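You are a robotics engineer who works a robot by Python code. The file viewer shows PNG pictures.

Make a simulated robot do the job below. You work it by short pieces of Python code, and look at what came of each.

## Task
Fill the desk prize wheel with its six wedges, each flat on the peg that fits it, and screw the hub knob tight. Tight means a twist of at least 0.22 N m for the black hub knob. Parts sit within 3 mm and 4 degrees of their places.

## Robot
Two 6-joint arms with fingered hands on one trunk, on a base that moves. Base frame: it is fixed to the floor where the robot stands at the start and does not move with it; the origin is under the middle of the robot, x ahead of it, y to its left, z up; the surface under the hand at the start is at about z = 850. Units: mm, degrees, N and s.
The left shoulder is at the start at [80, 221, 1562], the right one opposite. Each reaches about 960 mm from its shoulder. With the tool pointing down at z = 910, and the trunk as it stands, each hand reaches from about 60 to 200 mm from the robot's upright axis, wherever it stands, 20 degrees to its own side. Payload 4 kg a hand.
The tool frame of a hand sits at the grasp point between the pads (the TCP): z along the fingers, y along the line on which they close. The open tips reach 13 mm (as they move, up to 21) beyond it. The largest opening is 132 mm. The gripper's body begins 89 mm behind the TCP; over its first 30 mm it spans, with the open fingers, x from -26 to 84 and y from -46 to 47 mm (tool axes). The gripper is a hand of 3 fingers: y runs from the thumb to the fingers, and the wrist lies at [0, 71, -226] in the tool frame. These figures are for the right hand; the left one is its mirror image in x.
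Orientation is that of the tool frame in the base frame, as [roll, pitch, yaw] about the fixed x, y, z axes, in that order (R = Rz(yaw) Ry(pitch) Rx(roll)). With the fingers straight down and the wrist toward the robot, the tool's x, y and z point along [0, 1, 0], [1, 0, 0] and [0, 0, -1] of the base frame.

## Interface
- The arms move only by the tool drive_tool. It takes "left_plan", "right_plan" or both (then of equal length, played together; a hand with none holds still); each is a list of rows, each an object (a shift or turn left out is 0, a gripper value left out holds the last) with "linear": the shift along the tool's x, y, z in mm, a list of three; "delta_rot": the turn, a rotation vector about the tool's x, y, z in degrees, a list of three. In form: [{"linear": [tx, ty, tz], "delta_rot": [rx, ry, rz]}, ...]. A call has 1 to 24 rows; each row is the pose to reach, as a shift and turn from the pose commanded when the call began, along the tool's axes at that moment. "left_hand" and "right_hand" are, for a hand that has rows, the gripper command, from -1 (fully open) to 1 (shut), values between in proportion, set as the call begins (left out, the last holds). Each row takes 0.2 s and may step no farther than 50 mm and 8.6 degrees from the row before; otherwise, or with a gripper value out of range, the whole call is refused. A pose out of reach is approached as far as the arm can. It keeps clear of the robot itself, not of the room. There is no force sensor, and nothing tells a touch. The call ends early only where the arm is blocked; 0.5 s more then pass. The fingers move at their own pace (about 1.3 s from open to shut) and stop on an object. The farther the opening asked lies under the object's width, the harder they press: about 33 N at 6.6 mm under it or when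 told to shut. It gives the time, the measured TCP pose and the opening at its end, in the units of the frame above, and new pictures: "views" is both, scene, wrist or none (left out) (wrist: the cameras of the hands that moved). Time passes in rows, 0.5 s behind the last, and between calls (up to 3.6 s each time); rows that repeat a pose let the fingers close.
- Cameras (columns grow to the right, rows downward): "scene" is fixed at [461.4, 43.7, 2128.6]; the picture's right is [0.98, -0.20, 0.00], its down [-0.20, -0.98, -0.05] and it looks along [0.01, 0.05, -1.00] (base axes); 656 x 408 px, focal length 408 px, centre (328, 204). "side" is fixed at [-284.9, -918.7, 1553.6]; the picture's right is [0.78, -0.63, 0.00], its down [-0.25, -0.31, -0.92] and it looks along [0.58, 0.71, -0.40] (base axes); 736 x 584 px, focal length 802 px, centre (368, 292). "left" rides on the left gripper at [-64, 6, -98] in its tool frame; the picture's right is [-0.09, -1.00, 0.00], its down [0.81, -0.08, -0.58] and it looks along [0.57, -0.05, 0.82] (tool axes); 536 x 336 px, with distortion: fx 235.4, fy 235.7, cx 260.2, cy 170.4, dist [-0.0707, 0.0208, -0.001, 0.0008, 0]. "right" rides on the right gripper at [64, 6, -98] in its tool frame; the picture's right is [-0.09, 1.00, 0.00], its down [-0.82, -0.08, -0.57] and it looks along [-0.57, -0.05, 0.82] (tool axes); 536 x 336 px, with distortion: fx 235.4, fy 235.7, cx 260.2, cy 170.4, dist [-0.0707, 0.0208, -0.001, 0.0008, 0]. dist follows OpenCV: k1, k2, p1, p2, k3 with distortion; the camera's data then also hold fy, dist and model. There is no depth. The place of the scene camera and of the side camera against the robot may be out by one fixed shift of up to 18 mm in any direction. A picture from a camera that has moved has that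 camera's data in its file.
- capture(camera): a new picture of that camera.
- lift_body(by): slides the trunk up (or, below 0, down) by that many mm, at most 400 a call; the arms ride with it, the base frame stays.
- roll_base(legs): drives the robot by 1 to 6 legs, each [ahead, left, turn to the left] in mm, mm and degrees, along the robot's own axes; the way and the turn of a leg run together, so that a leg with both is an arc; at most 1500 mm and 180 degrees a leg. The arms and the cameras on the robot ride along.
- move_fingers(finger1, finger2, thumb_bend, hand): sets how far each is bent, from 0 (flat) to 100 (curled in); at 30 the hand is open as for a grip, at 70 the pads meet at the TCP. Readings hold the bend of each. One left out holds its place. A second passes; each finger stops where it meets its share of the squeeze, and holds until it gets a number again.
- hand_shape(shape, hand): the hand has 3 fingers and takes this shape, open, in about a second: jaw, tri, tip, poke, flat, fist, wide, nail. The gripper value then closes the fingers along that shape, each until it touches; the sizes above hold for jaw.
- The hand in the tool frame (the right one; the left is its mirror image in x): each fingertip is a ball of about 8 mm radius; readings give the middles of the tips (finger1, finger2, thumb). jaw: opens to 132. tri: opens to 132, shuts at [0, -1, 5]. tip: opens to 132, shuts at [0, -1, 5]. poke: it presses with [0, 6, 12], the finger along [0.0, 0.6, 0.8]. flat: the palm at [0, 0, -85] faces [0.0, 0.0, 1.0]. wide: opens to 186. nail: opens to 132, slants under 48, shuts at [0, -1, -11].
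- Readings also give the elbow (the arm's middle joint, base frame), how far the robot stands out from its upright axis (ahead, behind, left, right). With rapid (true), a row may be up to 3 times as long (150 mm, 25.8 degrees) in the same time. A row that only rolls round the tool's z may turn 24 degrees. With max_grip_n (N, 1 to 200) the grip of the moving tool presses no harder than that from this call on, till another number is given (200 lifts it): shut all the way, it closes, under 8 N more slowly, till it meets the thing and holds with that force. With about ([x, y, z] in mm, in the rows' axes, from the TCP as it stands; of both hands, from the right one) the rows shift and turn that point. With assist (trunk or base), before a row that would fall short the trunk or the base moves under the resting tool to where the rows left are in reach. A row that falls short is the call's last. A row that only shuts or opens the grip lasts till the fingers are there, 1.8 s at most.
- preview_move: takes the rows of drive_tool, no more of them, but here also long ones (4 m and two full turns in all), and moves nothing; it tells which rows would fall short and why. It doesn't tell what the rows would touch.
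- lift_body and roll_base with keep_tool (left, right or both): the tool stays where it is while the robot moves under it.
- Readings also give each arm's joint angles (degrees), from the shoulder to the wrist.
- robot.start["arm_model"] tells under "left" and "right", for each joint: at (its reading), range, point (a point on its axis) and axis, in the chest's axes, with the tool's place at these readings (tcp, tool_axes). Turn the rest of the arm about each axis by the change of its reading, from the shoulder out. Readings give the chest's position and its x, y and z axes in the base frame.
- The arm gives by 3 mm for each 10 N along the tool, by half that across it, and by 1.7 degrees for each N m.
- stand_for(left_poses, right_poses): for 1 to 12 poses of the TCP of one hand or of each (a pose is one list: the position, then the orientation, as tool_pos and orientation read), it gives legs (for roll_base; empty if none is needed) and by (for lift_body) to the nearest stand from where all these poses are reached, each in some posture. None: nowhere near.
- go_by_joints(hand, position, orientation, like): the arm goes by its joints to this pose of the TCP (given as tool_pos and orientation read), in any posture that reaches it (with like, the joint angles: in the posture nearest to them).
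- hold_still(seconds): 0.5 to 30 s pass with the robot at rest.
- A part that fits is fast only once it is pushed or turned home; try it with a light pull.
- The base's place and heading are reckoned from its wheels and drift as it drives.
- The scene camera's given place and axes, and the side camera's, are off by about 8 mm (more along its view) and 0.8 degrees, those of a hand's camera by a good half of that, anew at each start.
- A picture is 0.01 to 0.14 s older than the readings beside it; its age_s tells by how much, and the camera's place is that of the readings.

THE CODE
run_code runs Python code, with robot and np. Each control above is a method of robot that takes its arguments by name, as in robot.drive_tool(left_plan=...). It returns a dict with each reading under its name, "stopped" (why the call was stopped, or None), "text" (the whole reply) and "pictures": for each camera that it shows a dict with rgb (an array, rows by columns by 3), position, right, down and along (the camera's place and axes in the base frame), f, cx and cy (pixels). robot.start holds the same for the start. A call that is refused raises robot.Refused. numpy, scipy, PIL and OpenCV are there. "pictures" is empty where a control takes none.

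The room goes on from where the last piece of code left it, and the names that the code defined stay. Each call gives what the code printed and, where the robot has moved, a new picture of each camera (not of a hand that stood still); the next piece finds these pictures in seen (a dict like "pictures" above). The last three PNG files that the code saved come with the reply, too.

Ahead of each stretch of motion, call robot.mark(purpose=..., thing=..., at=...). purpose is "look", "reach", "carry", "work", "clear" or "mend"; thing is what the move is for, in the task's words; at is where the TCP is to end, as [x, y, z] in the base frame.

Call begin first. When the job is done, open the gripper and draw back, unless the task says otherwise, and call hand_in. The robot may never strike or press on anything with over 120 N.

Request:
begin()

```text
The code runs in /workdir/runs/start0.
time_s: 0.0
left_tool_pos: [298.0, 723.9, 1028.8]
left_orientation: [179.9, 0.1, 90.0]
left_opening: 131.7
left_shape: jaw
left_bend: [30.0, 30.0, 30.0]
left_fingertips: [[-11.9, 74.2, 5.3], [12.0, 74.0, 4.2], [-0.1, -75.0, 3.6]]
left_joint angles: [60.4, 32.4, 0.0, 62.2, -37.0, -112.2, -69.4]
left_elbow: [194.6, 425.6, 1268.4]
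right_tool_pos: [635.0, -248.6, 985.8]
right_orientation: [-180.0, 0.1, 90.0]
right_opening: 132.0
right_shape: jaw
right_bend: [30.0, 30.0, 30.0]
right_fingertips: [[12.0, 73.7, 3.8], [-12.0, 73.4, 5.3], [0.5, -74.9, 4.0]]
right_joint angles: [2.6, 46.8, 0.0, 29.0, -1.9, -115.8, -2.9]
right_elbow: [381.7, -235.4, 1334.9]
trunk travel left (down, up): [-815.0, 25.0]
robot x, y, heading: [-1.5, -0.8, -0.1]
stands out: [761.0, 290.0, 775.0, 294.0]
chest position: [5.1, 2.3, 1562.9]
chest axes: [[1.0, 0.0, -0.0029], [0.0, 1.0, -0.0013], [0.0029, 0.0013, 1.0]]
at 0 s; pictures: scene, right, left, side
```

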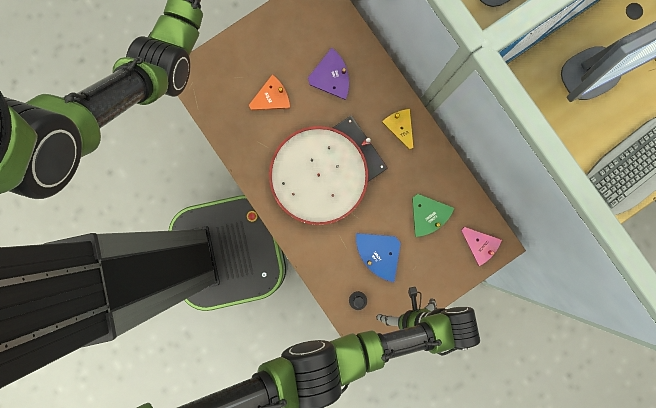

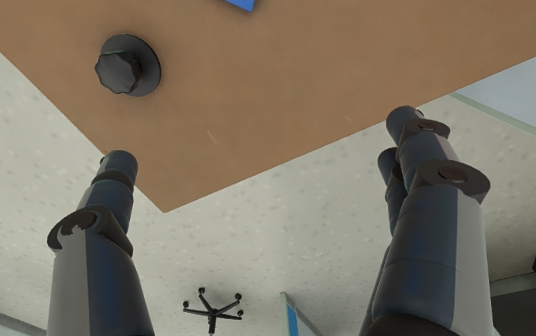

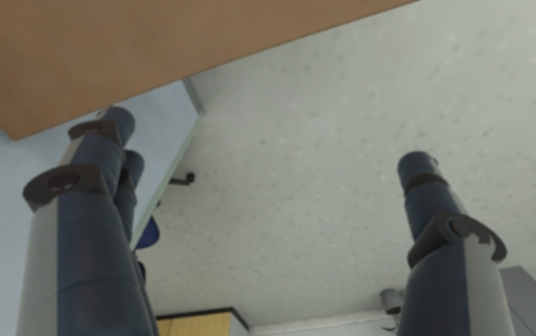

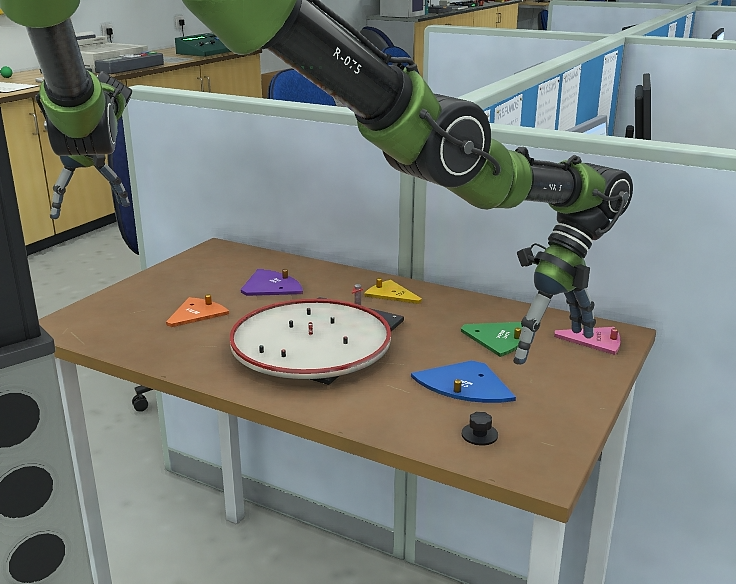

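```python
import numpy as np, cv2
from PIL import Image
S=robot.start
print(S.keys())
for k,v in S['pictures'].items():
    print(k,{a:(b if a!='rgb' else b.shape) for a,b in v.items()})
print(S['arm_model'])
def crop(p,box,sc,name):
    im=Image.fromarray(p['rgb'] if isinstance(p,dict) else p).crop(box)
    im=im.resize((im.width*sc,im.height*sc),Image.BICUBIC); im.save(name)
crop(S['pictures']['scene'],(230,30,530,330),4,'a.png')
crop(S['pictures']['side'],(150,240,450,410),5,'b.png')
crop(S['pictures']['side'],(390,290,660,460),5,'c.png')
```

```text
dict_keys(['stopped', 'text', 'time_s', 'left_tool_pos', 'left_orientation', 'left_opening', 'left_shape', 'left_bend', 'left_fingertips', 'left_joint angles', 'left_elbow', 'right_tool_pos', 'right_orientation', 'right_opening', 'right_shape', 'right_bend', 'right_fingertips', 'right_joint angles', 'right_elbow', 'trunk travel left (down, up)', 'robot x, y, heading', 'stands out', 'chest position', 'chest axes', 'pictures', 'arm_model'])
scene {'position': array([ 461.4,   43.7, 2128.6]), 'right': array([ 0.9807, -0.1954,  0.    ]), 'down': array([-0.1952, -0.9795, -0.05  ]), 'along': array([ 0.0098,  0.049 , -0.9988]), 'f': 408.2, 'cx': 328.0, 'cy': 204.0, 'age_s': 0.086, 'rgb': (408, 656, 3)}
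right {'position': array([ 639.9, -184.6, 1083.3]), 'right': array([ 0.9956, -0.0939, -0.0019]), 'down': array([-0.0757, -0.8142,  0.5757]), 'along': array([-0.0555, -0.573 , -0.8177]), 'f': 235.4, 'cx': 260.2, 'cy': 170.4, 'fy': 235.7, 'dist': array([-0.0707,  0.0208, -0.001 ,  0.0008,  0.    ]), 'model': 'radial', 'age_s': 0.032, 'rgb': (336, 536, 3)}
left {'position': array([ 301.7,  659.8, 1126. ]), 'right': array([-0.9957, -0.093 ,  0.0013]), 'down': array([-0.0754,  0.8154,  0.5739]), 'along': array([-0.0545,  0.5713, -0.8189]), 'f': 235.4, 'cx': 260.2, 'cy': 170.4, 'fy': 235.7, 'dist': array([-0.0707,  0.0208, -0.001 ,  0.0008,  0.    ]), 'model': 'radial', 'age_s': 0.018, 'rgb': (336, 536, 3)}
side {'position': array([-284.9, -918.7, 1553.6]), 'right': array([ 0.7778, -0.6286,  0.    ]), 'down': array([-0.2517, -0.3115, -0.9163]), 'along': array([ 0.576 ,  0.7127, -0.4005]), 'f': 802.3, 'cx': 368.0, 'cy': 292.0, 'age_s': 0.063, 'rgb': (584, 736, 3)}
{'left': {'at': [60.41, 32.44, 0.0, 62.25, -37.04, -112.23, -69.41], 'range': [[-107.0, 107.0], [-66.0, 124.0], [0.0, 0.0], [2.0, 147.0], [-164.0, 164.0], [-115.0, 115.0], [-172.0, 172.0]], 'point': [[75.2, 218.7, 104.2], [75.5, 218.8, 0.6], [105.6, 271.4, -94.2], [191.5, 422.0, -294.9], [247.0, 519.6, -323.5], [361.4, 721.1, -303.9], [316.7, 721.2, -357.7]], 'axis': [[-0.0029, -0.0013, 1.0], [0.8695, -0.4939, 0.0019], [0.0, 0.0, 0.0], [0.8695, -0.4939, 0.0019], [-0.492, -0.8665, -0.0842], [0.7201, -0.3506, -0.5987], [0.639, -0.0011, 0.7692]], 'slides': [False, False, False, False, False, False, False], 'tcp': [291.8, 721.4, -529.8], 'tool_axes': [[-0.0002, 1.0, 0.0015], [1.0, 0.0002, 0.0049], [0.0049, 0.0015, -1.0]]}, 'right': {'at': [2.65, 46.84, 0.0, 29.05, -1.87, -115.76, -2.85], 'range': [[-107.0, 107.0], [-66.0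, 124.0], [0.0, 0.0], [2.0, 147.0], [-164.0, 164.0], [-115.0, 115.0], [-172.0, 172.0]], 'point': [[75.2, -222.9, 103.7], [75.5, -222.8, 0.1], [157.7, -226.5, -76.7], [375.3, -236.4, -227.9], [472.3, -240.7, -291.2], [697.8, -251.1, -347.2], [653.0, -251.0, -401.1]], 'axis': [[0.0029, 0.0013, -1.0], [-0.0462, -0.9989, -0.0014], [0.0, 0.0, 0.0], [-0.0462, -0.9989, -0.0014], [0.9695, -0.0445, -0.2411], [-0.0383, -0.9988, 0.0303], [-0.6394, 0.0012, -0.7688]], 'slides': [False, False, False, False, False, False, False], 'tcp': [628.1, -250.7, -573.2], 'tool_axes': [[0.0, 1.0, 0.0015], [1.0, 0.0, 0.0044], [0.0044, 0.0015, -1.0]]}}
at 0 s; pictures: a.png, b.png, c.png
```

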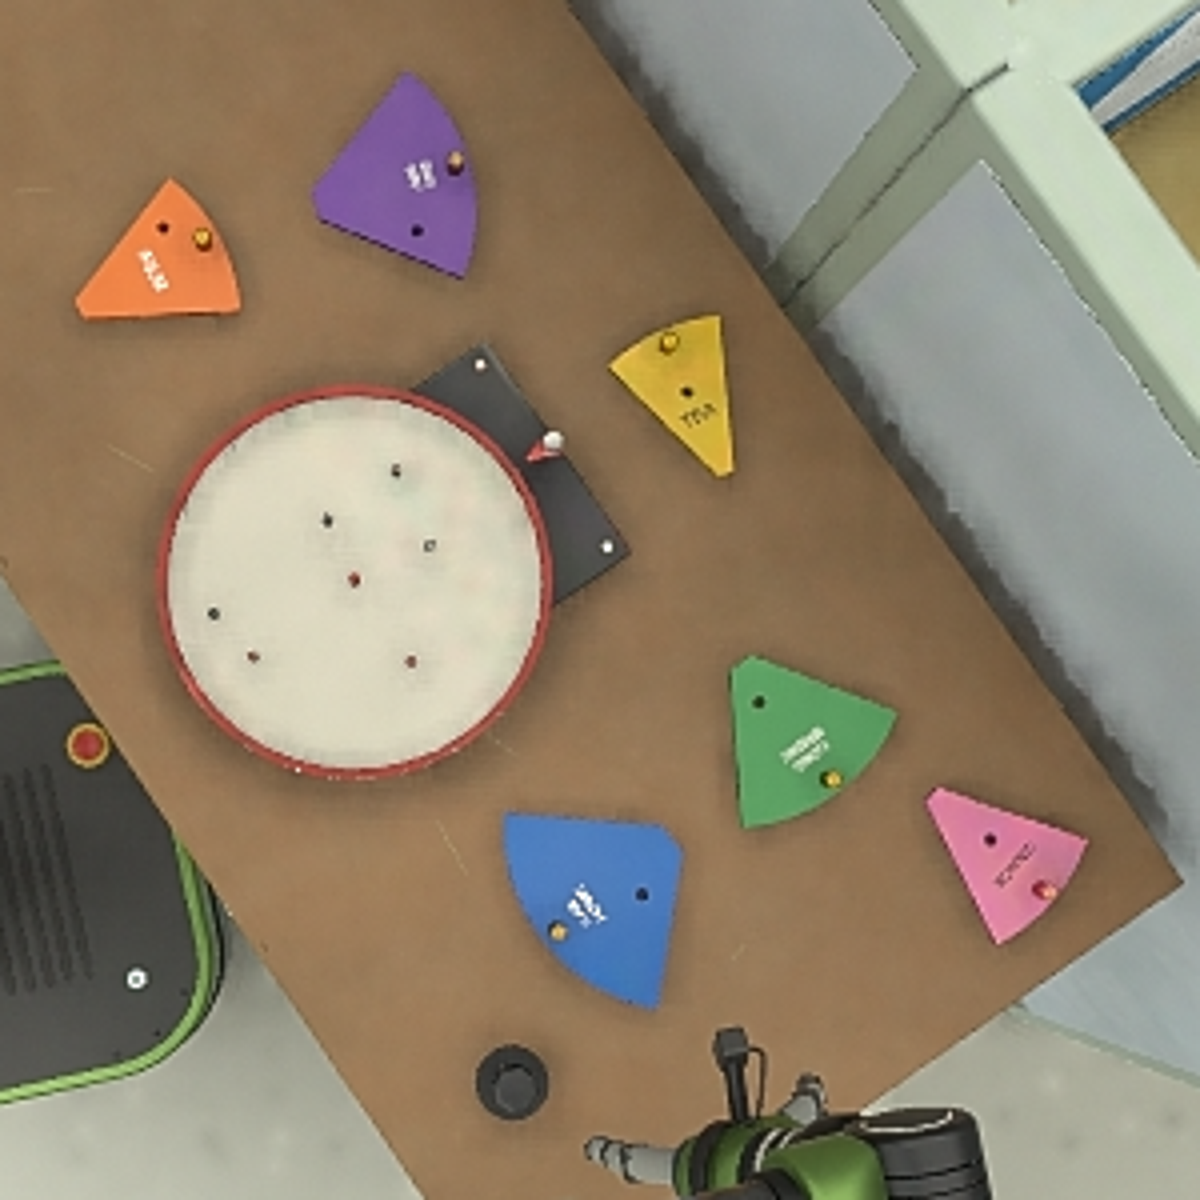

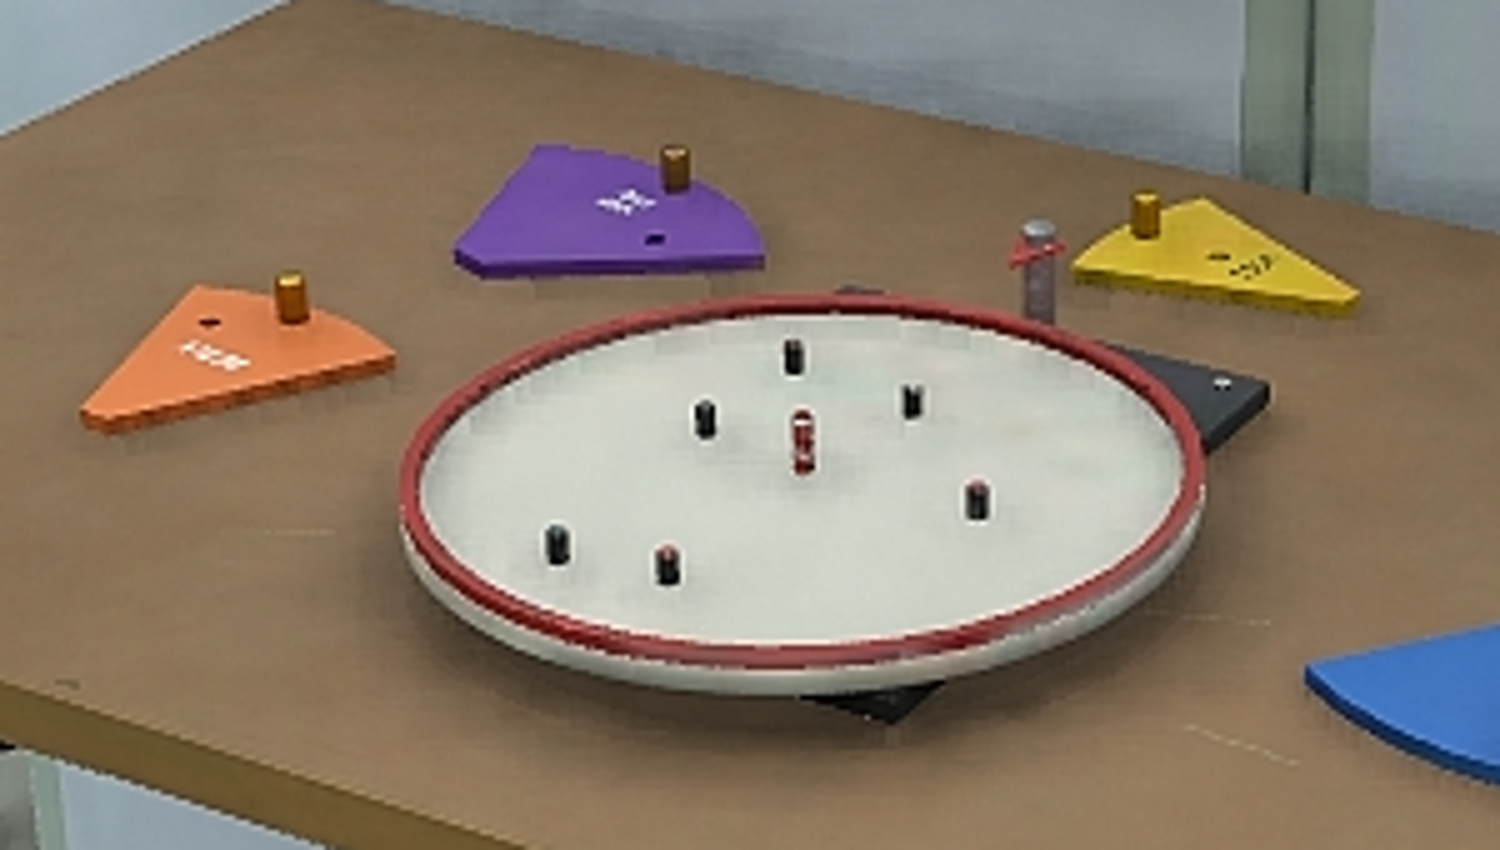

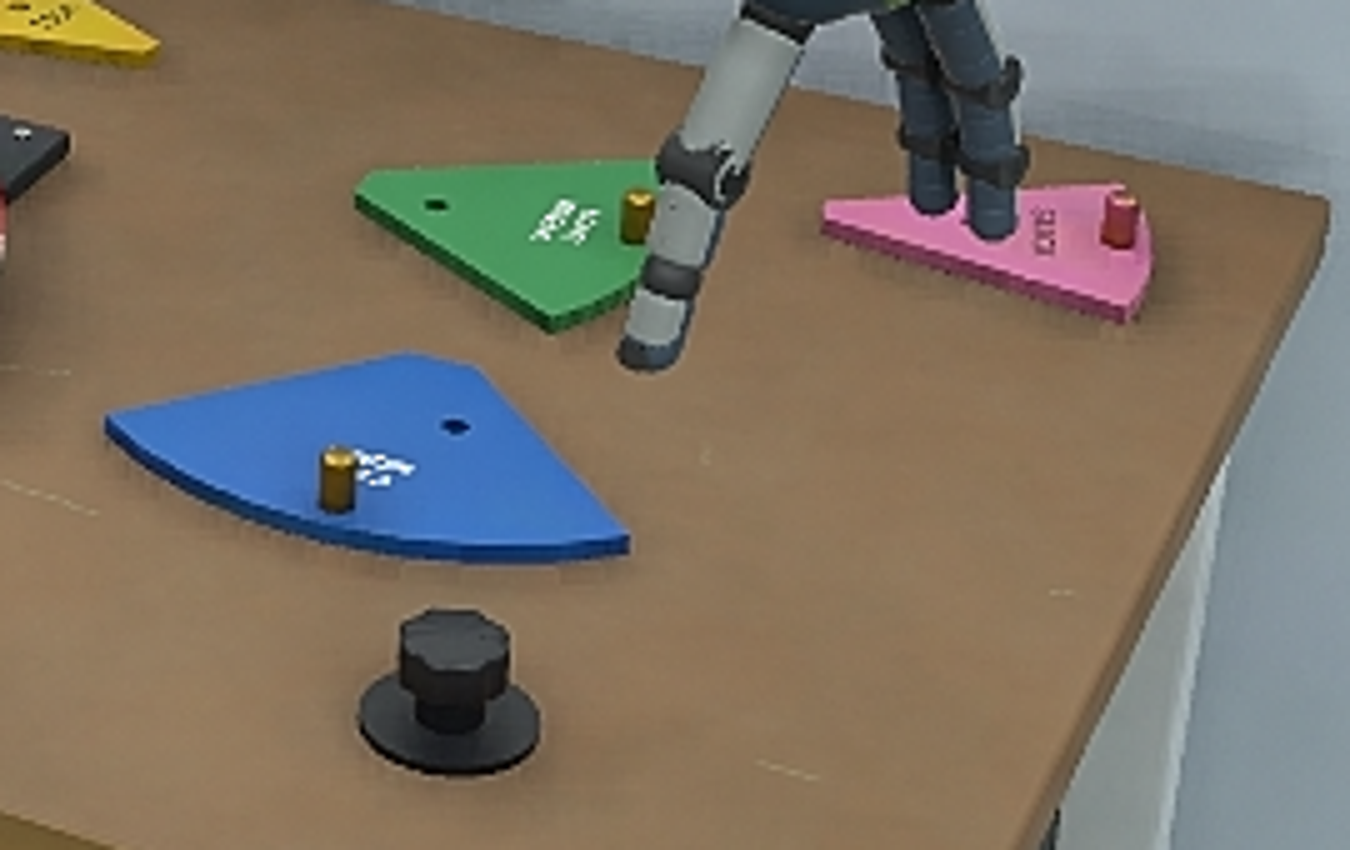

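```python
sc0=S['pictures']['scene']; sd0=S['pictures']['side']
c1=robot.capture(camera='scene'); c2=robot.capture(camera='scene')
print(c1.keys())
a=c1['pictures']['scene']['rgb'].astype(float); b=c2['pictures']['scene']['rgb'].astype(float)
print(np.abs(a-b).mean(), np.abs(a-sc0['rgb']).mean(), c2.get('time_s'))
def zoom(img,cx,cy,hw,hh,sc,grid=None):
    # pixel-centre convention: pixel index i covers [i-0.5,i+0.5]
    img=img['rgb'] if isinstance(img,dict) else img
    x0=cx-hw;y0=cy-hh
    M=np.array([[1/sc,0,x0],[0,1/sc,y0]],float)
    o=cv2.warpAffine(img,M,(int(2*hw*sc),int(2*hh*sc)),flags=cv2.INTER_CUBIC|cv2.WARP_INVERSE_MAP)
    o=np.ascontiguousarray(o.clip(0,255).astype(np.uint8))
    if grid:
        for x in range(int(np.ceil(x0/grid))*grid,int(x0+2*hw)+1,grid):
            X=int(round((x-x0)*sc)); cv2.line(o,(X,0),(X,8),(255,255,0),1); cv2.putText(o,str(x),(X+2,20),0,0.4,(255,255,0),1)
        for y in range(int(np.ceil(y0/grid))*grid,int(y0+2*hh)+1,grid):
            Y=int(round((y-y0)*sc)); cv2.line(o,(0,Y),(8,Y),(255,255,0),1); cv2.putText(o,str(y),(10,Y+4),0,0.4,(255,255,0),1)
    return o
def save(o,n): Image.fromarray(o).save(n)
cs={'orange':(270,93),'purple':(329,74),'yellow':(399,128),'green':(432,215),'pink':(481,246),'blue':(378,257)}
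tiles=[zoom(sc0,*c,30,30,8,10) for c in cs.values()]
save(np.vstack([np.hstack(tiles[:3]),np.hstack(tiles[3:])]),'a.png')
save(zoom(sc0,325,172,65,60,9,10),'b.png')
```

```text
dict_keys(['stopped', 'text', 'taken', 'pictures'])
0.8463205404112865 0.8457812749083373 None
at 0 s; pictures: a.png, b.png
```

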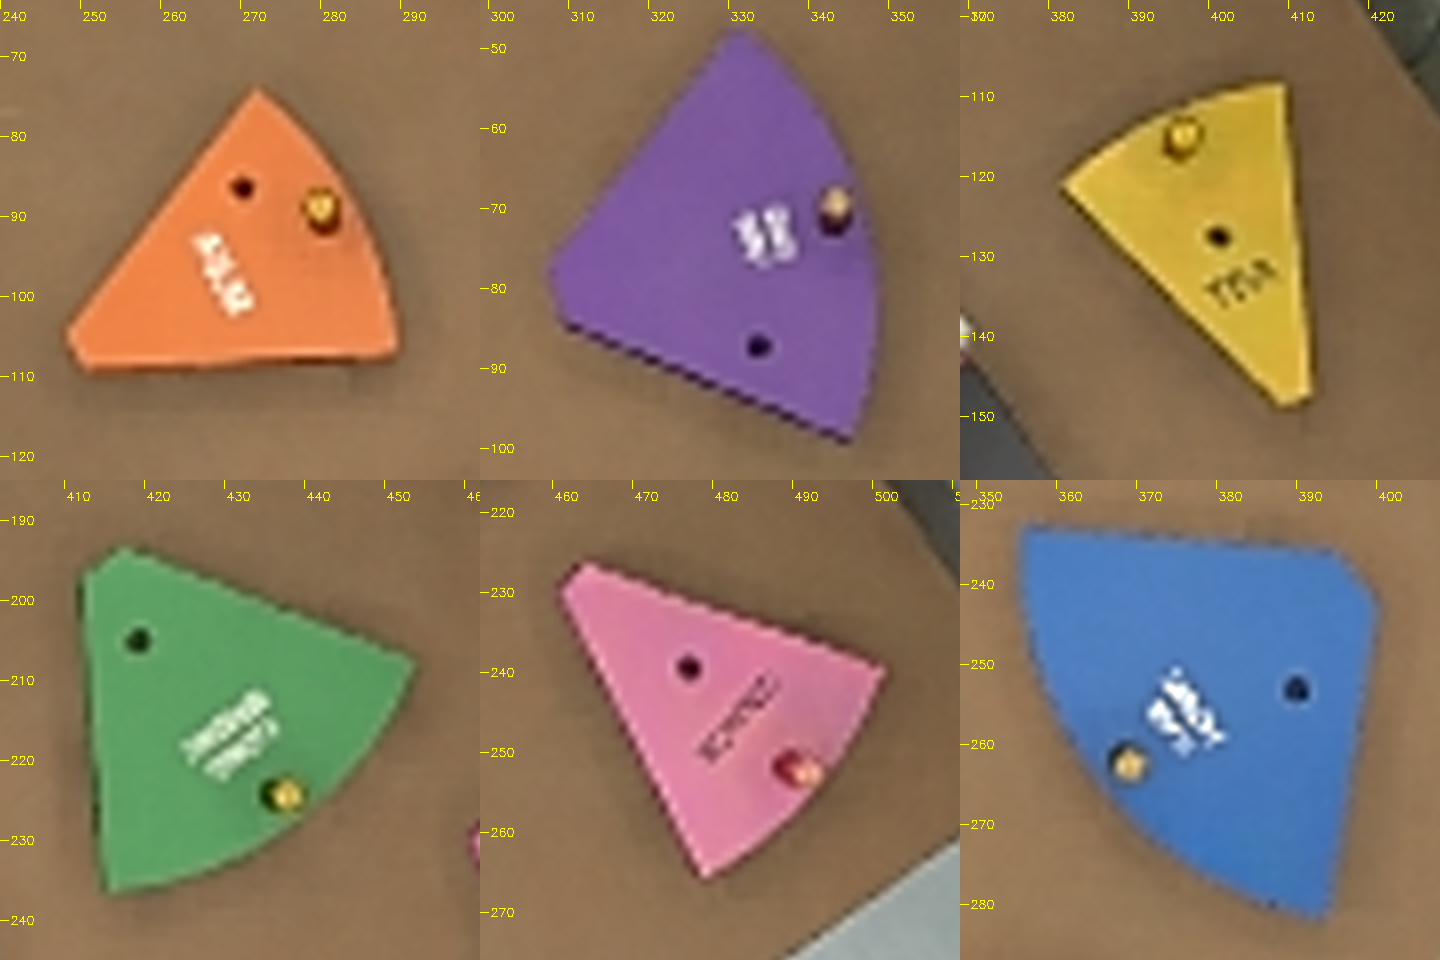

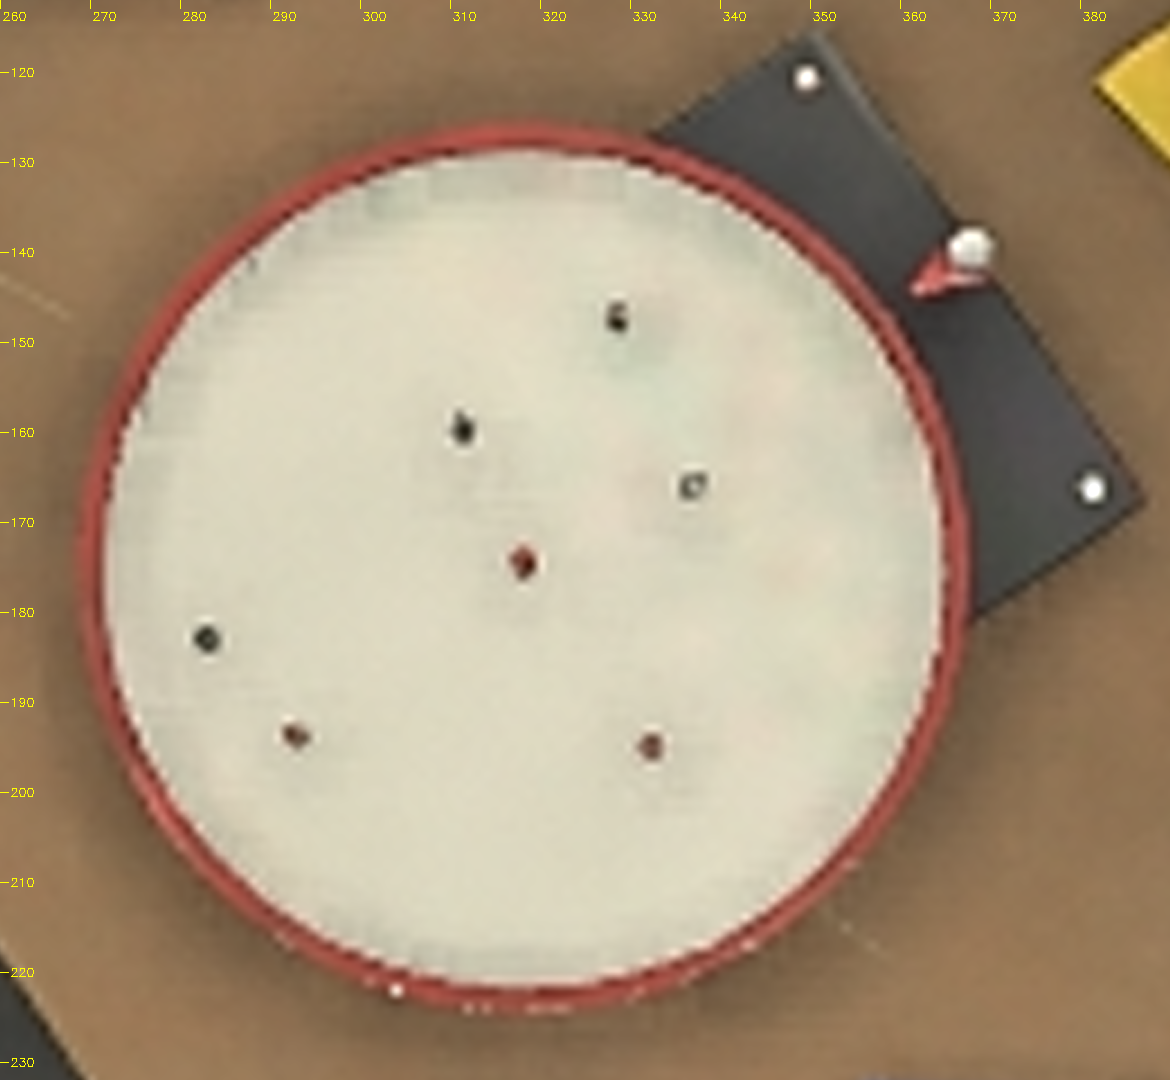

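```python
save(zoom(sd0,310,335,90,55,8,10),'a.png')
cs2={'orange':(198,310),'purple':(272,282),'yellow':(393,291),'green':(493,338),'pink':(588,340),'blue':(463,382)}
tiles=[zoom(sd0,*c,55,25,7,10) for c in cs2.values()]
save(np.vstack([np.hstack(tiles[:2]),np.hstack(tiles[2:4]),np.hstack(tiles[4:])]),'b.png')
r0=S['pictures']['right']
save(np.hstack([zoom(sd0,480,428,25,25,12,10),zoom(r0,128,66,50,50,6,10)]),'c.png')
```

```text
at 0 s; pictures: a.png, b.png, c.png
```

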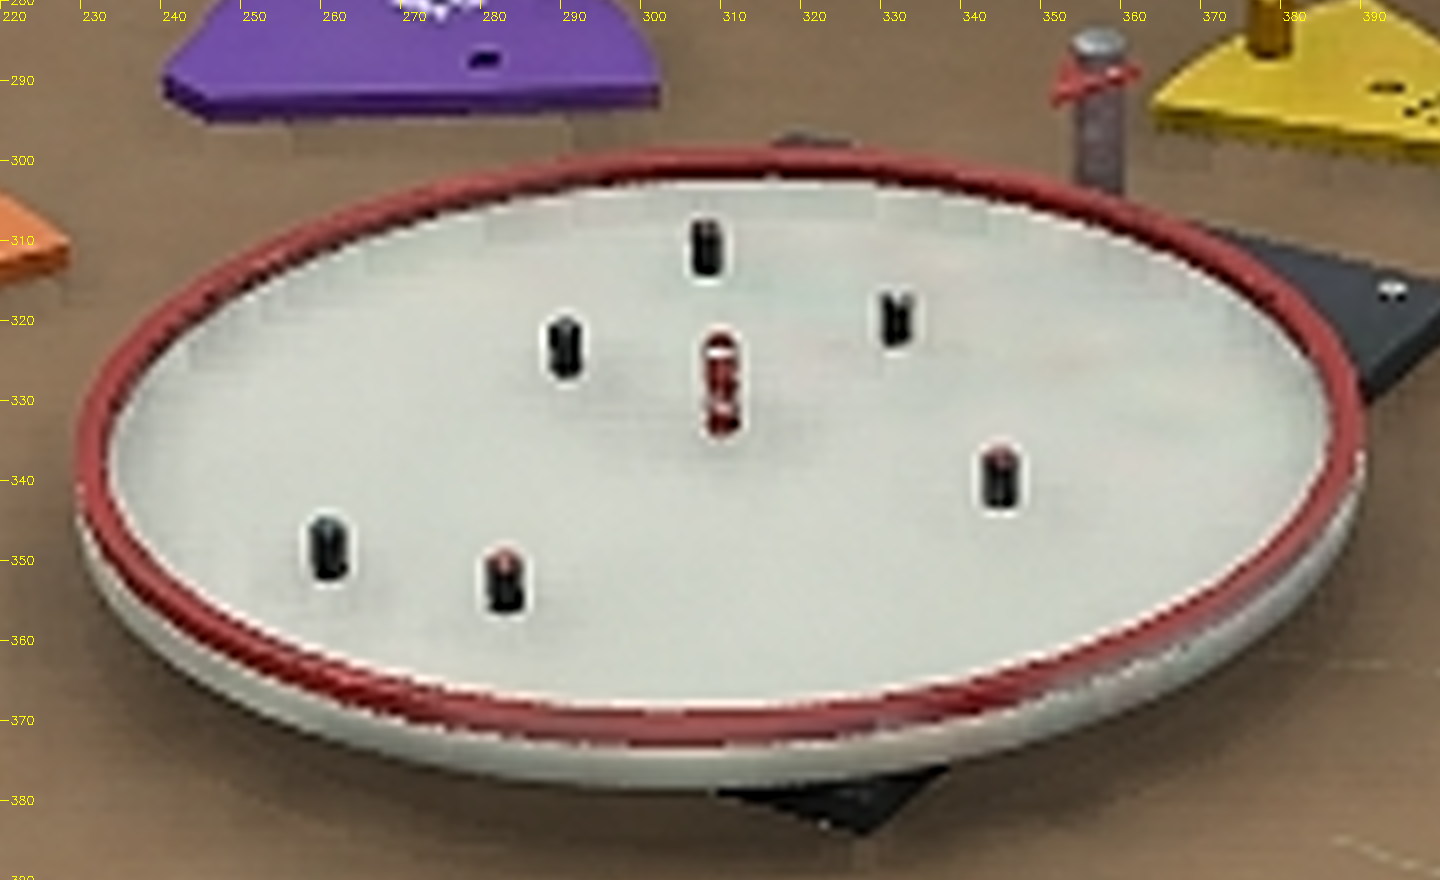

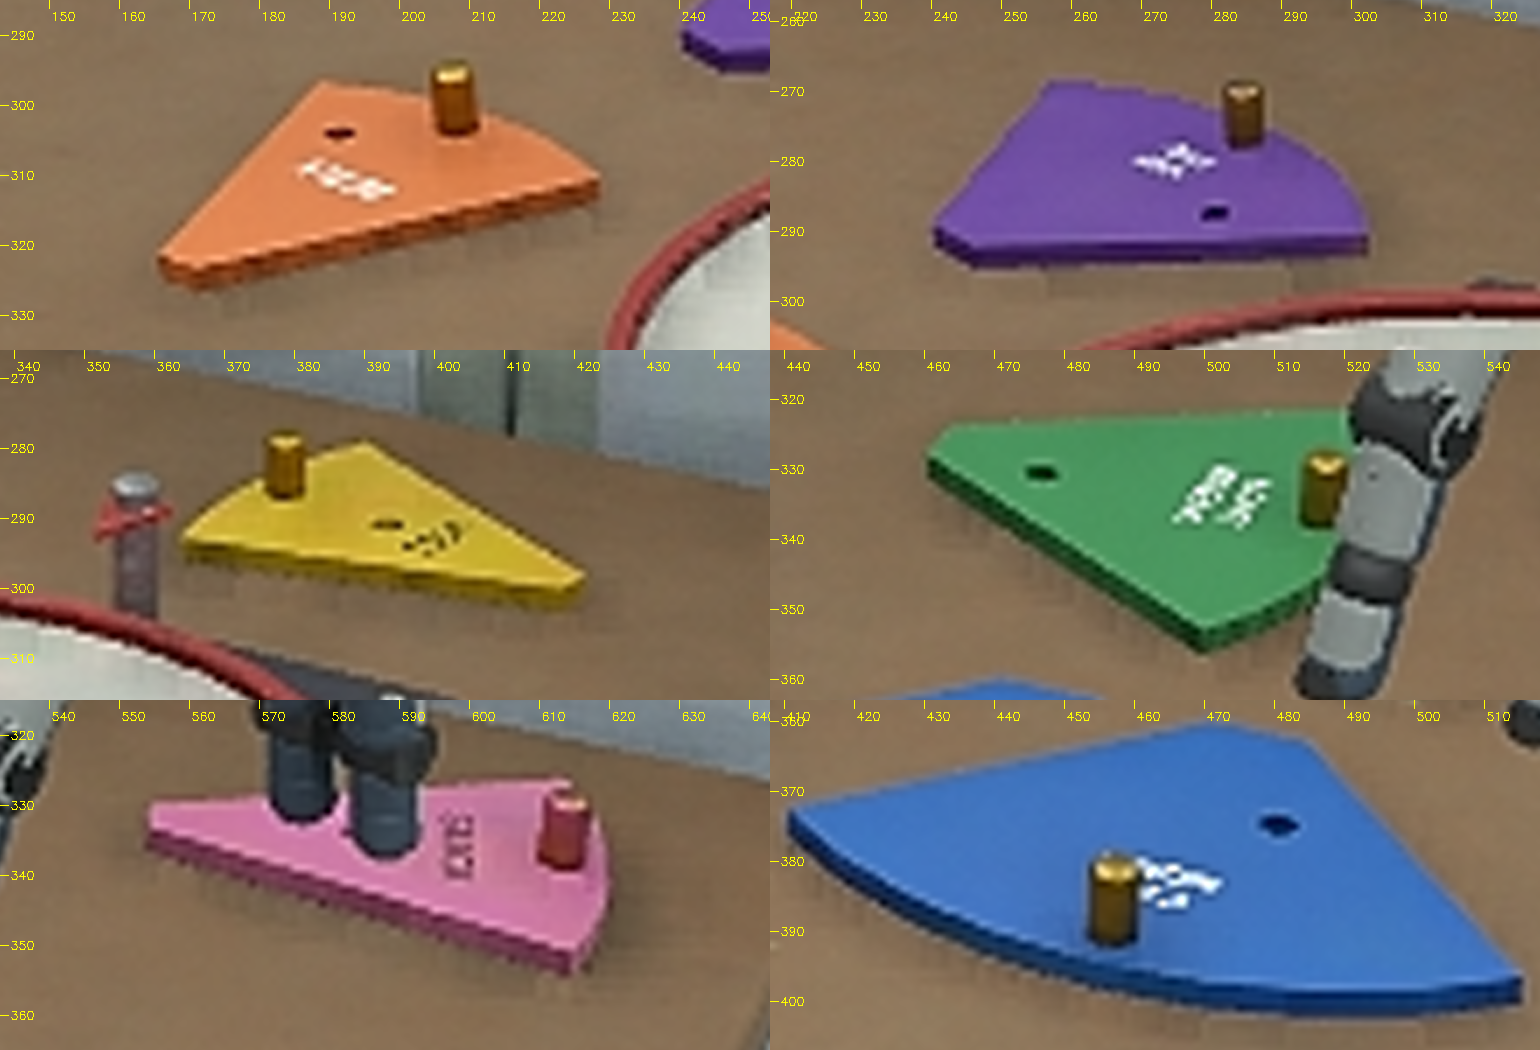

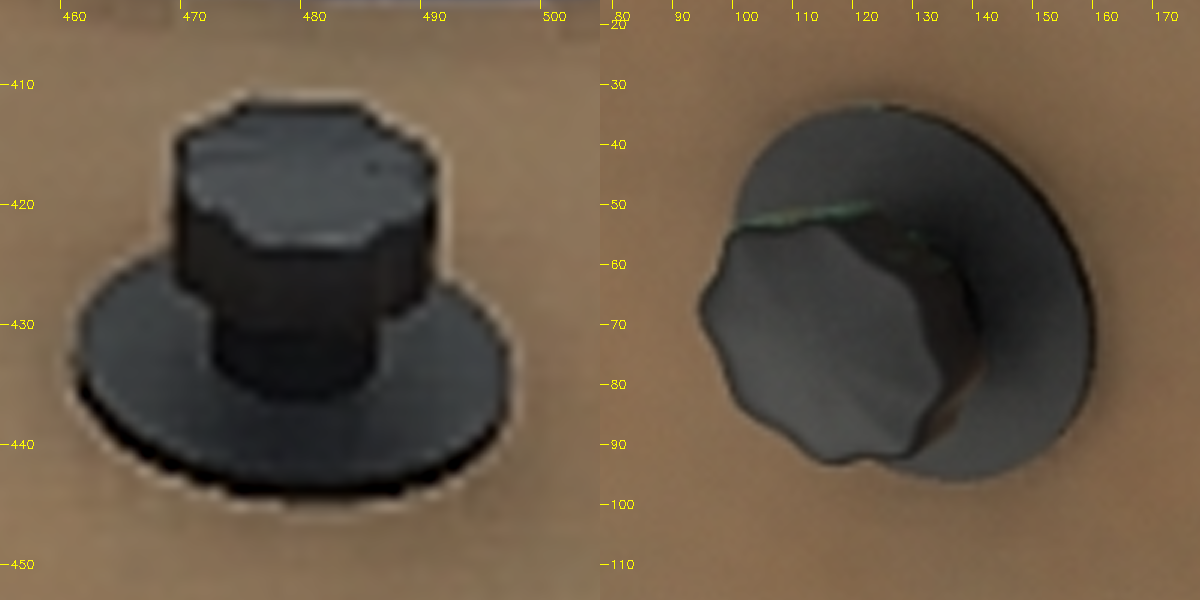

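```python
from scipy.spatial.transform import Rotation as Rot
from scipy.optimize import least_squares
np.set_printoptions(precision=2,suppress=True,linewidth=160)
def camR(p): 
    R=np.array([p['right'],p['down'],p['along']],float).T
    u,s,vt=np.linalg.svd(R); return u@vt
def ray(p,uv,R=None):
    R=camR(p) if R is None else R
    uv=np.array(uv,float)
    if 'dist' in p:
        K=np.array([[p['f'],0,p['cx']],[0,p['fy'],p['cy']],[0,0,1]])
        n=cv2.undistortPointsIter(uv.reshape(-1,1,2),K,np.array(p['dist'],float),None,None,(3,50,1e-9)).reshape(uv.shape)
    else:
        n=(uv+0.5-np.array([p['cx'],p['cy']]))/p['f']
    d=np.concatenate([n,np.ones(n.shape[:-1]+(1,))],-1)@R.T
    return d/np.linalg.norm(d,axis=-1,keepdims=True)
def proj(p,X):
    X=np.array(X,float); c=(X-p['position'])@camR(p)
    n=c[...,:2]/c[...,2:]
    if 'dist' in p:
        k1,k2,p1,p2,k3=p['dist']; x=n[...,0];y=n[...,1]; r2=x*x+y*y; g=1+k1*r2+k2*r2**2+k3*r2**3
        xd=x*g+2*p1*x*y+p2*(r2+2*x*x); yd=y*g+p1*(r2+2*y*y)+2*p2*x*y
        return np.stack([xd*p['f']+p['cx'],yd*p['fy']+p['cy']],-1)
    return n*p['f']+np.array([p['cx'],p['cy']])-0.5
def onz(p,uv,z):
    d=ray(p,uv); t=(z-p['position'][2])/d[...,2:]; return p['position']+t*d
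def tri(obs):
    A=np.zeros((3,3));b=np.zeros(3)
    for p,uv in obs:
        d=ray(p,uv); M=np.eye(3)-np.outer(d,d); A+=M; b+=M@p['position']
    X=np.linalg.solve(A,b)
    return X,[proj(p,X)-uv for p,uv in obs]
# scene px, side px
F={
'or_hole':((270.3,86.5),(191.4,304.0)),'or_pin':((280.0,88.6),(207.4,295.3)),'or_c1':((272.0,73.7),(188.8,296.5)),'or_c2':((289.8,107.0),(228.6,310.3)),
'pu_hole':((333.8,87.2),(280.5,287.5)),'pu_pin':((343.5,69.2),(284.5,269.7)),'pu_c2':((345.4,98.6),(302.4,290.3)),
'ye_hole':((401.2,127.6),(393.2,290.9)),'ye_pin':((396.8,114.6),(378.6,278.8)),'ye_c1':((381.4,120.8),(363.6,293.0)),'ye_c2':((409.6,108.2),(390.2,279.0)),
'gr_hole':((419.2,205.0),(476.8,330.5)),'gr_pin':((438.0,224.4),(517.5,329.0)),'gr_c1':((415.3,236.7),(500,352.8)),
'pi_pin':((491.8,252.6),(614.3,329.6)),'pi_c1':((479.1,266.0),(614.6,351.2)),
'bl_hole':((390.0,253.1),(480.6,374.8)),'bl_pin':((369.1,262.5),(457.2,380.8)),'bl_c1':((355.6,232.4),(410.4,373)),'bl_c2':((393.8,282.2),(515.4,396.3)),
'pegA':((328.6,147.0),(308.2,308.8)),'pegB':((311.4,159.5),(290.6,321.0)),'pegC':((337,165.9),(332,317.8)),'pegD':((332.4,195.0),(345.1,337.0)),'pegE':((292.9,193.6),(283,349.9)),'pegF':((283,182.9),(260.9,346)),
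'hub':((318.1,174.3),(310,323)),'ptr':((367.8,139.3),(357.3,285.2)),'screw':((381.3,166.3),(393.9,316.1)),
'knob':((358.3,301.2),(480.4,417.3))}
for k,(u,v) in F.items():
    X,e=tri([(sc0,u),(sd0,v)]); print(k,X,e[0],e[1])
print(tri([(sd0,F['knob'][1]),(r0,(114.5,73))]),tri([(sc0,F['knob'][0]),(r0,(114.5,73))]))
print(onz(r0,(130,65),853))
```

```text
or_hole [377.04 496.99 863.92] [2.75 1.22] [-4.47 -0.77]
or_pin [406.19 478.37 881.79] [2.65 1.19] [-4.27 -0.68]
or_c1 [390.51 535.74 864.  ] [2.92 1.32] [-4.66 -0.83]
or_c2 [423.45 422.13 862.4 ] [2.32 1.04] [-3.86 -0.51]
pu_hole [571.88 457.07 860.9 ] [2.43 1.18] [-3.89 -0.34]
pu_pin [611.56 500.72 879.  ] [2.59 1.27] [-4.   -0.35]
pu_c2 [600.43 414.32 860.66] [2.38 1.17] [-3.86 -0.24]
ye_hole [753.86 290.28 858.38] [2.18 1.13] [-3.56  0.13]
ye_pin [744.79 329.22 876.63] [2.25 1.15] [-3.58  0.08]
ye_c1 [697.67 323.49 857.85] [2.32 1.18] [-3.8   0.01]
ye_c2 [792.54 345.69 858.13] [2.18 1.12] [-3.44  0.12]
gr_hole [757.81  41.74 856.95] [1.64 0.95] [-2.98  0.35]
gr_pin [797.28 -27.3  874.4 ] [1.38 0.83] [-2.51  0.39]
gr_c1 [724.28 -51.41 857.66] [1.23 0.74] [-2.36  0.32]
pi_pin [ 940.95 -143.91  872.98] [1.31 0.86] [-2.36  0.56]
pi_c1 [ 899.27 -178.29  854.86] [0.9 0.6] [-1.7   0.39]
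bl_hole [637.   -85.71 857.64] [1.24 0.75] [-2.52  0.28]
bl_pin [565.81 -98.91 877.45] [1.15 0.69] [-2.41  0.22]
bl_c1 [545.88  -2.49 857.29] [1.46 0.81] [-2.94  0.15]
bl_c2 [ 629.13 -174.49  858.76] [0.84 0.55] [-1.81  0.25]
pegA [516.19 268.66 893.31] [2.1  1.01] [-3.62 -0.19]
pegB [457.01 241.29 895.05] [1.98 0.92] [-3.51 -0.23]
pegC [529.41 207.26 892.36] [1.9  0.93] [-3.36 -0.08]
pegD [497.56 123.2  894.34] [1.67 0.83] [-3.11 -0.03]
pegE [381.25 150.8  895.49] [1.72 0.78] [-3.25 -0.22]
pegF [358.56 188.28 895.65] [1.91 0.84] [-3.54 -0.31]
hub [467.81 191.79 906.04] [1.87 0.89] [-3.36 -0.15]
ptr [635.6  264.76 912.41] [2.15 1.09] [-3.56 -0.  ]
screw [665.65 182.97 863.89] [1.74 0.91] [-3.05  0.12]
knob [ 509.86 -205.91  881.23] [1.05 0.67] [-2.41  0.25]
(array([ 512.52, -212.95,  882.69]), [array([2.19, 0.78]), array([-4.03, -3.06])]) (array([ 507.27, -211.86,  868.71]), [array([0.29, 1.98]), array([-1.69, -7.22])])
[ 514.35 -215.16  853.  ]
at 0 s; pictures: none, as the robot has not moved
```

```python
# average several scene frames to lower the grain
def avg(cam,n=6):
    ps=[robot.capture(camera=cam)['pictures'][cam] for _ in range(n)]
    q=dict(ps[0]); q['rgb']=np.mean([p['rgb'].astype(np.float32) for p in ps],0); return q
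scA=avg('scene'); sdA=avg('side')
from scipy.ndimage import map_coordinates
def samp(img,uv):
    uv=np.asarray(uv)
    return np.stack([map_coordinates(img[...,c].astype(np.float32),[uv[...,1],uv[...,0]],order=1,mode='nearest') for c in range(3)],-1)
def edgepts(img,uv,nrm,hw=2.5):
    # subpixel edge along normal: max colour gradient
    t=np.linspace(-hw,hw,41)
    P=uv[:,None,:]+t[None,:,None]*nrm[:,None,:]
    C=samp(img,P)
    g=np.linalg.norm(C[:,4:]-C[:,:-4],axis=-1); tt=t[2:-2]
    out=[];w=[]
    for gi in g:
        k=gi.argmax(); m=(gi>0.6*gi[k])&(np.abs(tt-tt[k])<1.2*hw/2.5)
        out.append((tt[m]*(gi[m]-0.6*gi[k])).sum()/(gi[m]-0.6*gi[k]).sum()); w.append(gi[k])
    return uv+np.array(out)[:,None]*nrm,np.array(w)
corn={'orange':[(248.2,104.5),(272.0,73.7),(289.8,107.0),(250.7,109)],
'purple':[(307.3,76.5),(331.2,46.5),(345.4,98.6),(309.2,83.5)],
'yellow':[(409.5,149.3),(381.4,120.8),(409.6,108.2),(413,147.3)],
'green':[(417.5,193.2),(454,207.8),(415.3,236.7),(412.2,197)],
'pink':[(464,226.3),(501.8,240),(479.1,266.0),(460.8,229.8)],
'blue':[(400.5,242),(393.8,282.2),(355.6,232.4),(394.5,235.6)]}
holes={'orange':(270.3,86.5),'purple':(333.8,87.2),'yellow':(401.2,127.6),'green':(419.2,205.0),'pink':(477.1,239.5),'blue':(390.0,253.1)}
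pins={'orange':(280.0,88.6),'purple':(343.5,69.2),'yellow':(396.8,114.6),'green':(438.0,224.4),'pink':(491.8,252.6),'blue':(369.1,262.5)}
def cr(a,b): return a[0]*b[1]-a[1]*b[0]
W0={}
for k,c in corn.items():
    P=onz(sc0,c,858)[:,:2]
    d1=P[1]-P[0]; d2=P[2]-P[3]
    t=np.linalg.solve(np.array([d1,-d2]).T,P[3]-P[0]); ap=P[0]+t[0]*d1
    a1=np.degrees(np.arctan2(d1[1],d1[0]));a2=np.degrees(np.arctan2(d2[1],d2[0]))
    wd=(a1-a2)%360; mid=a2+wd/2
    h=onz(sc0,holes[k],858)[:2]-ap; pn=onz(sc0,pins[k],876)[:2]-ap
    ha=(np.degrees(np.arctan2(h[1],h[0]))-mid+180)%360-180
    pa=(np.degrees(np.arctan2(pn[1],pn[0]))-mid+180)%360-180
    print(k,'apex',ap,'width %.1f mid %.1f'%(wd,mid),'R',np.linalg.norm(P-ap,axis=1),'hole r %.1f a %.1f'%(np.linalg.norm(h),ha),'pin r %.1f a %.1f'%(np.linalg.norm(pn),pa))
    W0[k]=(ap,wd,mid)
hub=onz(sc0,F['hub'][0],900)
for k in 'ABCDEF':
    v=onz(sc0,F['peg'+k][0],890)-hub
    print(k,'r %.1f a %.1f'%(np.linalg.norm(v[:2]),np.degrees(np.arctan2(v[1],v[0]))))
print(hub, np.linalg.norm(onz(sc0,(271.3,175),888)-onz(sc0,(364.5,175),888))/2)
```

```text
orange apex [275.23 448.81] width 50.1 mid 16.7 R [ 19.27 143.01 143.06  19.64] hole r 109.0 a 14.1 pin r 128.7 a -0.1
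purple apex [475.39 500.95] width 75.0 mid 3.3 R [ 19.02 142.04 143.53  19.3 ] hole r 97.5 a -26.0 pin r 129.5 a -0.4
yellow apex [769.17 207.65] width 39.7 mid 102.9 R [ 17.98 143.87 143.97  19.3 ] hole r 90.1 a 0.7 pin r 130.2 a 0.5
green apex [739.38  93.34] width 64.2 mid -65.3 R [ 19.35 141.39 142.92  19.16] hole r 49.7 a -8.6 pin r 129.0 a -0.0
pink apex [858.93 -36.04] width 43.9 mid -53.2 R [ 20.01 144.07 144.16  19.71] hole r 75.7 a 2.9 pin r 129.8 a -0.1
blue apex [679.19 -38.41] width 84.7 mid 206.4 R [ 18.3  143.87 142.83  21.7 ] hole r 63.5 a 17.8 pin r 129.9 a 0.1
A r 90.9 a 58.3
B r 51.1 a 102.7
C r 63.4 a 13.9
D r 75.7 a -66.3
E r 96.1 a -154.3
F r 110.0 a -178.1
[462.84 196.27 900.  ] 142.3009130763409
at 0 s; pictures: none, as the robot has not moved
```

```python
AM=S['arm_model']
def rotm(ax,deg):
    a=np.radians(deg); K=np.array([[0,-ax[2],ax[1]],[ax[2],0,-ax[0]],[-ax[1],ax[0],0]]); return np.eye(3)+np.sin(a)*K+(1-np.cos(a))*K@K
JI=[0,1,3,4,5,6]
MD={}
for h in AM:
    m=AM[h]; ax=np.array(m['axis'])[JI]; ax/=np.linalg.norm(ax,axis=1,keepdims=True)
    T=np.array(m['tool_axes']).T; u,s,vt=np.linalg.svd(T)
    MD[h]=dict(at=np.array(m['at'])[JI],rng=np.array(m['range'])[JI],pt=np.array(m['point'])[JI],ax=ax,tcp=np.array(m['tcp']),T=u@vt)
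def fk(h,q,full=False):
    m=MD[h]; R=np.eye(3); t=np.zeros(3); pts=[];axs=[]
    for i in range(6):
        pts.append(R@m['pt'][i]+t); axs.append(R@m['ax'][i])
        Ri=rotm(m['ax'][i],q[i]-m['at'][i]); t=t+R@(m['pt'][i]-Ri@m['pt'][i]); R=R@Ri
    p=R@m['tcp']+t; Rt=R@m['T']
    return (p,Rt,np.array(pts),np.array(axs)) if full else (p,Rt)
def ik(h,p,R,q0,it=40):
    q=np.array(q0,float)
    for _ in range(it):
        pp,RR,pts,axs=fk(h,q,True)
        e=np.r_[p-pp,200*Rot.from_matrix(R@RR.T).as_rotvec()]
        if np.linalg.norm(e)<0.02: break
        J=np.vstack([np.cross(axs,pp-pts).T,200*axs.T])
        dq=np.degrees(np.linalg.solve(J.T@J+4*np.eye(6),J.T@e))
        mx=np.abs(dq).max()
        q+=dq*(min(1,20/mx))
    return q,np.linalg.norm(e)
def margin(h,q):
    r=MD[h]['rng']; return np.minimum(q-r[:,0],r[:,1]-q).min()
def Rdown(yaw,tilt=None): return Rot.from_euler('xyz',[180,0,yaw],degrees=True).as_matrix()
print(Rdown(90))
for h in MD: print(h,fk(h,MD[h]['at'])[0]+S['chest position'],S[h+'_tool_pos'])
print('table',onz(sc0,[(178,94),(340,335),(525,250),(271,0),(372,30)],850))
def scan(h,p,chest,head=0):
    # follow yaw continuously from 90 in both directions
    Rb=rotm([0,0,1],head); pc=Rb.T@(np.array(p)-chest)
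    res={}
    az=np.degrees(np.arctan2(pc[1]-MD[h]['pt'][0][1],pc[0]-75))
    y0=int(round((az+90+head)/15)*15)
    q0=np.array([az if h=='left' else -az,30,60,0,-100,0.])
    q0,e=ik(h,pc,Rb.T@Rdown(y0),q0,80)
    for sg in (1,-1):
        q=q0.copy()
        for k in range(0,17):
            y=y0+sg*15*k
            q,e=ik(h,pc,Rb.T@Rdown(y),q)
            res[y]=(q.copy(),e)
    return res
def okr(h,res,mg=3):
    ys=sorted(res); return ''.join('#' if res[y][1]<1 and margin(h,res[y][0])>mg else ('-' if res[y][1]<1 else ' ') for y in ys)+' %d..%d'%(ys[0],ys[-1])
for dz in (0,-100,-200,-300,-400):
    ch=np.array(S['chest position'])+[0,0,dz]
    print('dz',dz)
    for h,n,p in [('right','blue',(566,-99,870)),('right','green',(797,-27,870)),('right','pink',(941,-144,870)),('right','hub',(463,196,910)),('left','hub',(463,196,910)),('left','orange',(400,485,870)),('left','purple',(605,508,870)),('left','yellow',(740,335,870))]:
        print('  %-6s%-7s'%(h,n),okr(h,scan(h,p,ch)))
```

```text
[[ 0.  1.  0.]
 [ 1. -0. -0.]
 [ 0.  0. -1.]]
left [ 296.9  723.7 1033.1] [298.0, 723.9, 1028.8]
right [ 633.2 -248.4  989.7] [635.0, -248.6, 985.8]
table [[  75.96  541.13  850.  ]
 [ 432.35 -299.63  850.  ]
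 [1049.57 -156.3   850.  ]
 [ 423.78  784.7   850.  ]
 [ 722.56  624.51  850.  ]]
dz 0
  right blue    -------------       ########----- -135..345
  right green                                     -135..345
  right pink                                      -150..330
  right hub     -----######           ######----- -105..375
  left  hub     -----########-------########----- -150..330
  left  orange  -----#########----##########----- -105..375
  left  purple   ------                  #-----   -120..360
  left  yellow                                    -135..345
dz -100
  right blue    -----########-------########----- -135..345
  right green                                     -135..345
  right pink                                      -150..330
  right hub     -----########-------########----- -105..375
  left  hub     -----######-----------######----- -150..330
  left  orange  -----######----------#######----- -105..375
  left  purple  -----------          #######----- -120..360
  left  yellow   ------                  ###---   -135..345
dz -200
  right blue    -----######-----------######----- -135..345
  right green                                     -135..345
  right pink                                      -150..330
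  right hub     -----######-----------######----- -105..375
  left  hub     -----####--------------#####----- -150..330
  left  orange  -----#####------------#####------ -105..375
  left  purple  -----#######---------#######----- -120..360
  left  yellow  -----#####            ######----- -135..345
dz -300
  right blue    -----####--------------#####----- -135..345
  right green    -------                 ###----  -135..345
  right pink                                      -150..330
  right hub     ------####-------------#####----- -105..375
  left  hub     -----###-----------------##------ -150..330
  left  orange  -----####---------------###------ -105..375
  left  purple  -----######-----------######----- -120..360
  left  yellow  ------------        #------------ -135..345
dz -400
  right blue    -----###-----------------##------ -135..345
  right green   ---------               --------- -135..345
  right pink                                      -150..330
  right hub     ------##-----------------###----- -105..375
  left  hub     --------------------------------- -150..330
  left  orange  --------------------------------- -105..375
  left  purple  -----####---------------####----- -120..360
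  left  yellow  -----#####---      -------------- -135..345
at 0 s; pictures: none, as the robot has not moved
```

```python
def sol(h,pc,R,rel):
    az=np.degrees(np.arctan2(pc[1]-MD[h]['pt'][0][1],pc[0]-75))
    q0=np.array([az if h=='left' else -az,25,70,0,-95,0.])
    best=None
    for s4 in (1,-1):
        q0[3]=s4*35*np.sin(np.radians(rel)); q0[5]=-rel
        for s6 in (1,-1):
            q0[5]=s6*rel
            q,e=ik(h,pc,R,q0,40)
            q[5]=(q[5]+180)%360-180
            if e<0.5 and q[4]<0 and q[2]>-20 and abs(q[3])<100: return q
    return None
rels=list(range(-180,181,10))
print('rel -180..180 step 10')
for dz in (25,-75,-150,-225):
    print('dz',dz)
    for d in (250,300,350,400,450,500,550,600,650,700):
        pc=np.array([75+d,-222.9,875-1563-dz+4]); s=''
        for rel in rels:
            q=sol('right',pc,Rdown(90+rel),rel)
            s+=' ' if q is None else ('#' if margin('right',q)>4 else '-')
        print('  %d |%s|'%(d,s))
print(sol('right',np.array([500,-222.9,-600]),Rdown(190),100))
# partition and desk
print('far edge',onz(sc0,[(352,0),(430,112),(525,250)],850))
print('corner front right',onz(r0,(164,212),850), onz(r0,[(0,54),(536,56)],850))
print('rail', tri([(sc0,(480,47)),(sd0,(412,124))]))
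```

```text
rel -180..180 step 10
dz 25
  250 |-#############---------#############-|
  300 |-#############---------#############-|
  350 |-##############-------##############-|
  400 |-###############----################-|
  450 |-###################################-|
  500 |-###########             ###########-|
  550 |-#######                     #######-|
  600 |-##                               ##-|
  650 |                                     |
  700 |                                     |
dz -75
  250 |-##########---------------##########-|
  300 |-##########---------------##########-|
  350 |-##########---------------##########-|
  400 |-##########--------------###########-|
  450 |-###########-------------###########-|
  500 |-############-----------############-|
  550 |-##############       ##############-|
  600 |-########-                 -########-|
  650 |-#####                         #####-|
  700 |                                     |
dz -150
  250 |-########-------------------########-|
  300 |-########-------------------########-|
  350 |-#########-----------------#########-|
  400 |-#########-----------------#########-|
  450 |-#########-----------------#########-|
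  500 |-##########---------------##########-|
  550 |-###########-------------###########-|
  600 |-#############         #############-|
  650 |-########                   ########-|
  700 |-####                           ####-|
dz -225
  250 |---#####---------------------#####---|
  300 |--######---------------------######--|
  350 |--######---------------------######--|
  400 |--######---------------------######--|
  450 |--#######-------------------#######--|
  500 |--#######-------------------#######--|
  550 |--########-----------------########--|
  600 |--#########---------------#########--|
  650 |--#######---             ---#######--|
  700 |-#######                     #######-|
[ -9.52   5.36  89.99 -40.16 -93.92 -93.92]
far edge [[ 679.29  733.78  850.  ]
 [ 849.55  327.9   850.  ]
 [1049.57 -156.3   850.  ]]
corner front right [ 482.28 -406.9   850.  ] [[ 391.58 -192.05  850.  ]
 [ 894.82 -241.51  850.  ]]
rail (array([ 893.66,  382.5 , 1187.08]), [array([-0.59, -0.28]), array([ 0.69, -0.07])])
at 0 s; pictures: none, as the robot has not moved
```

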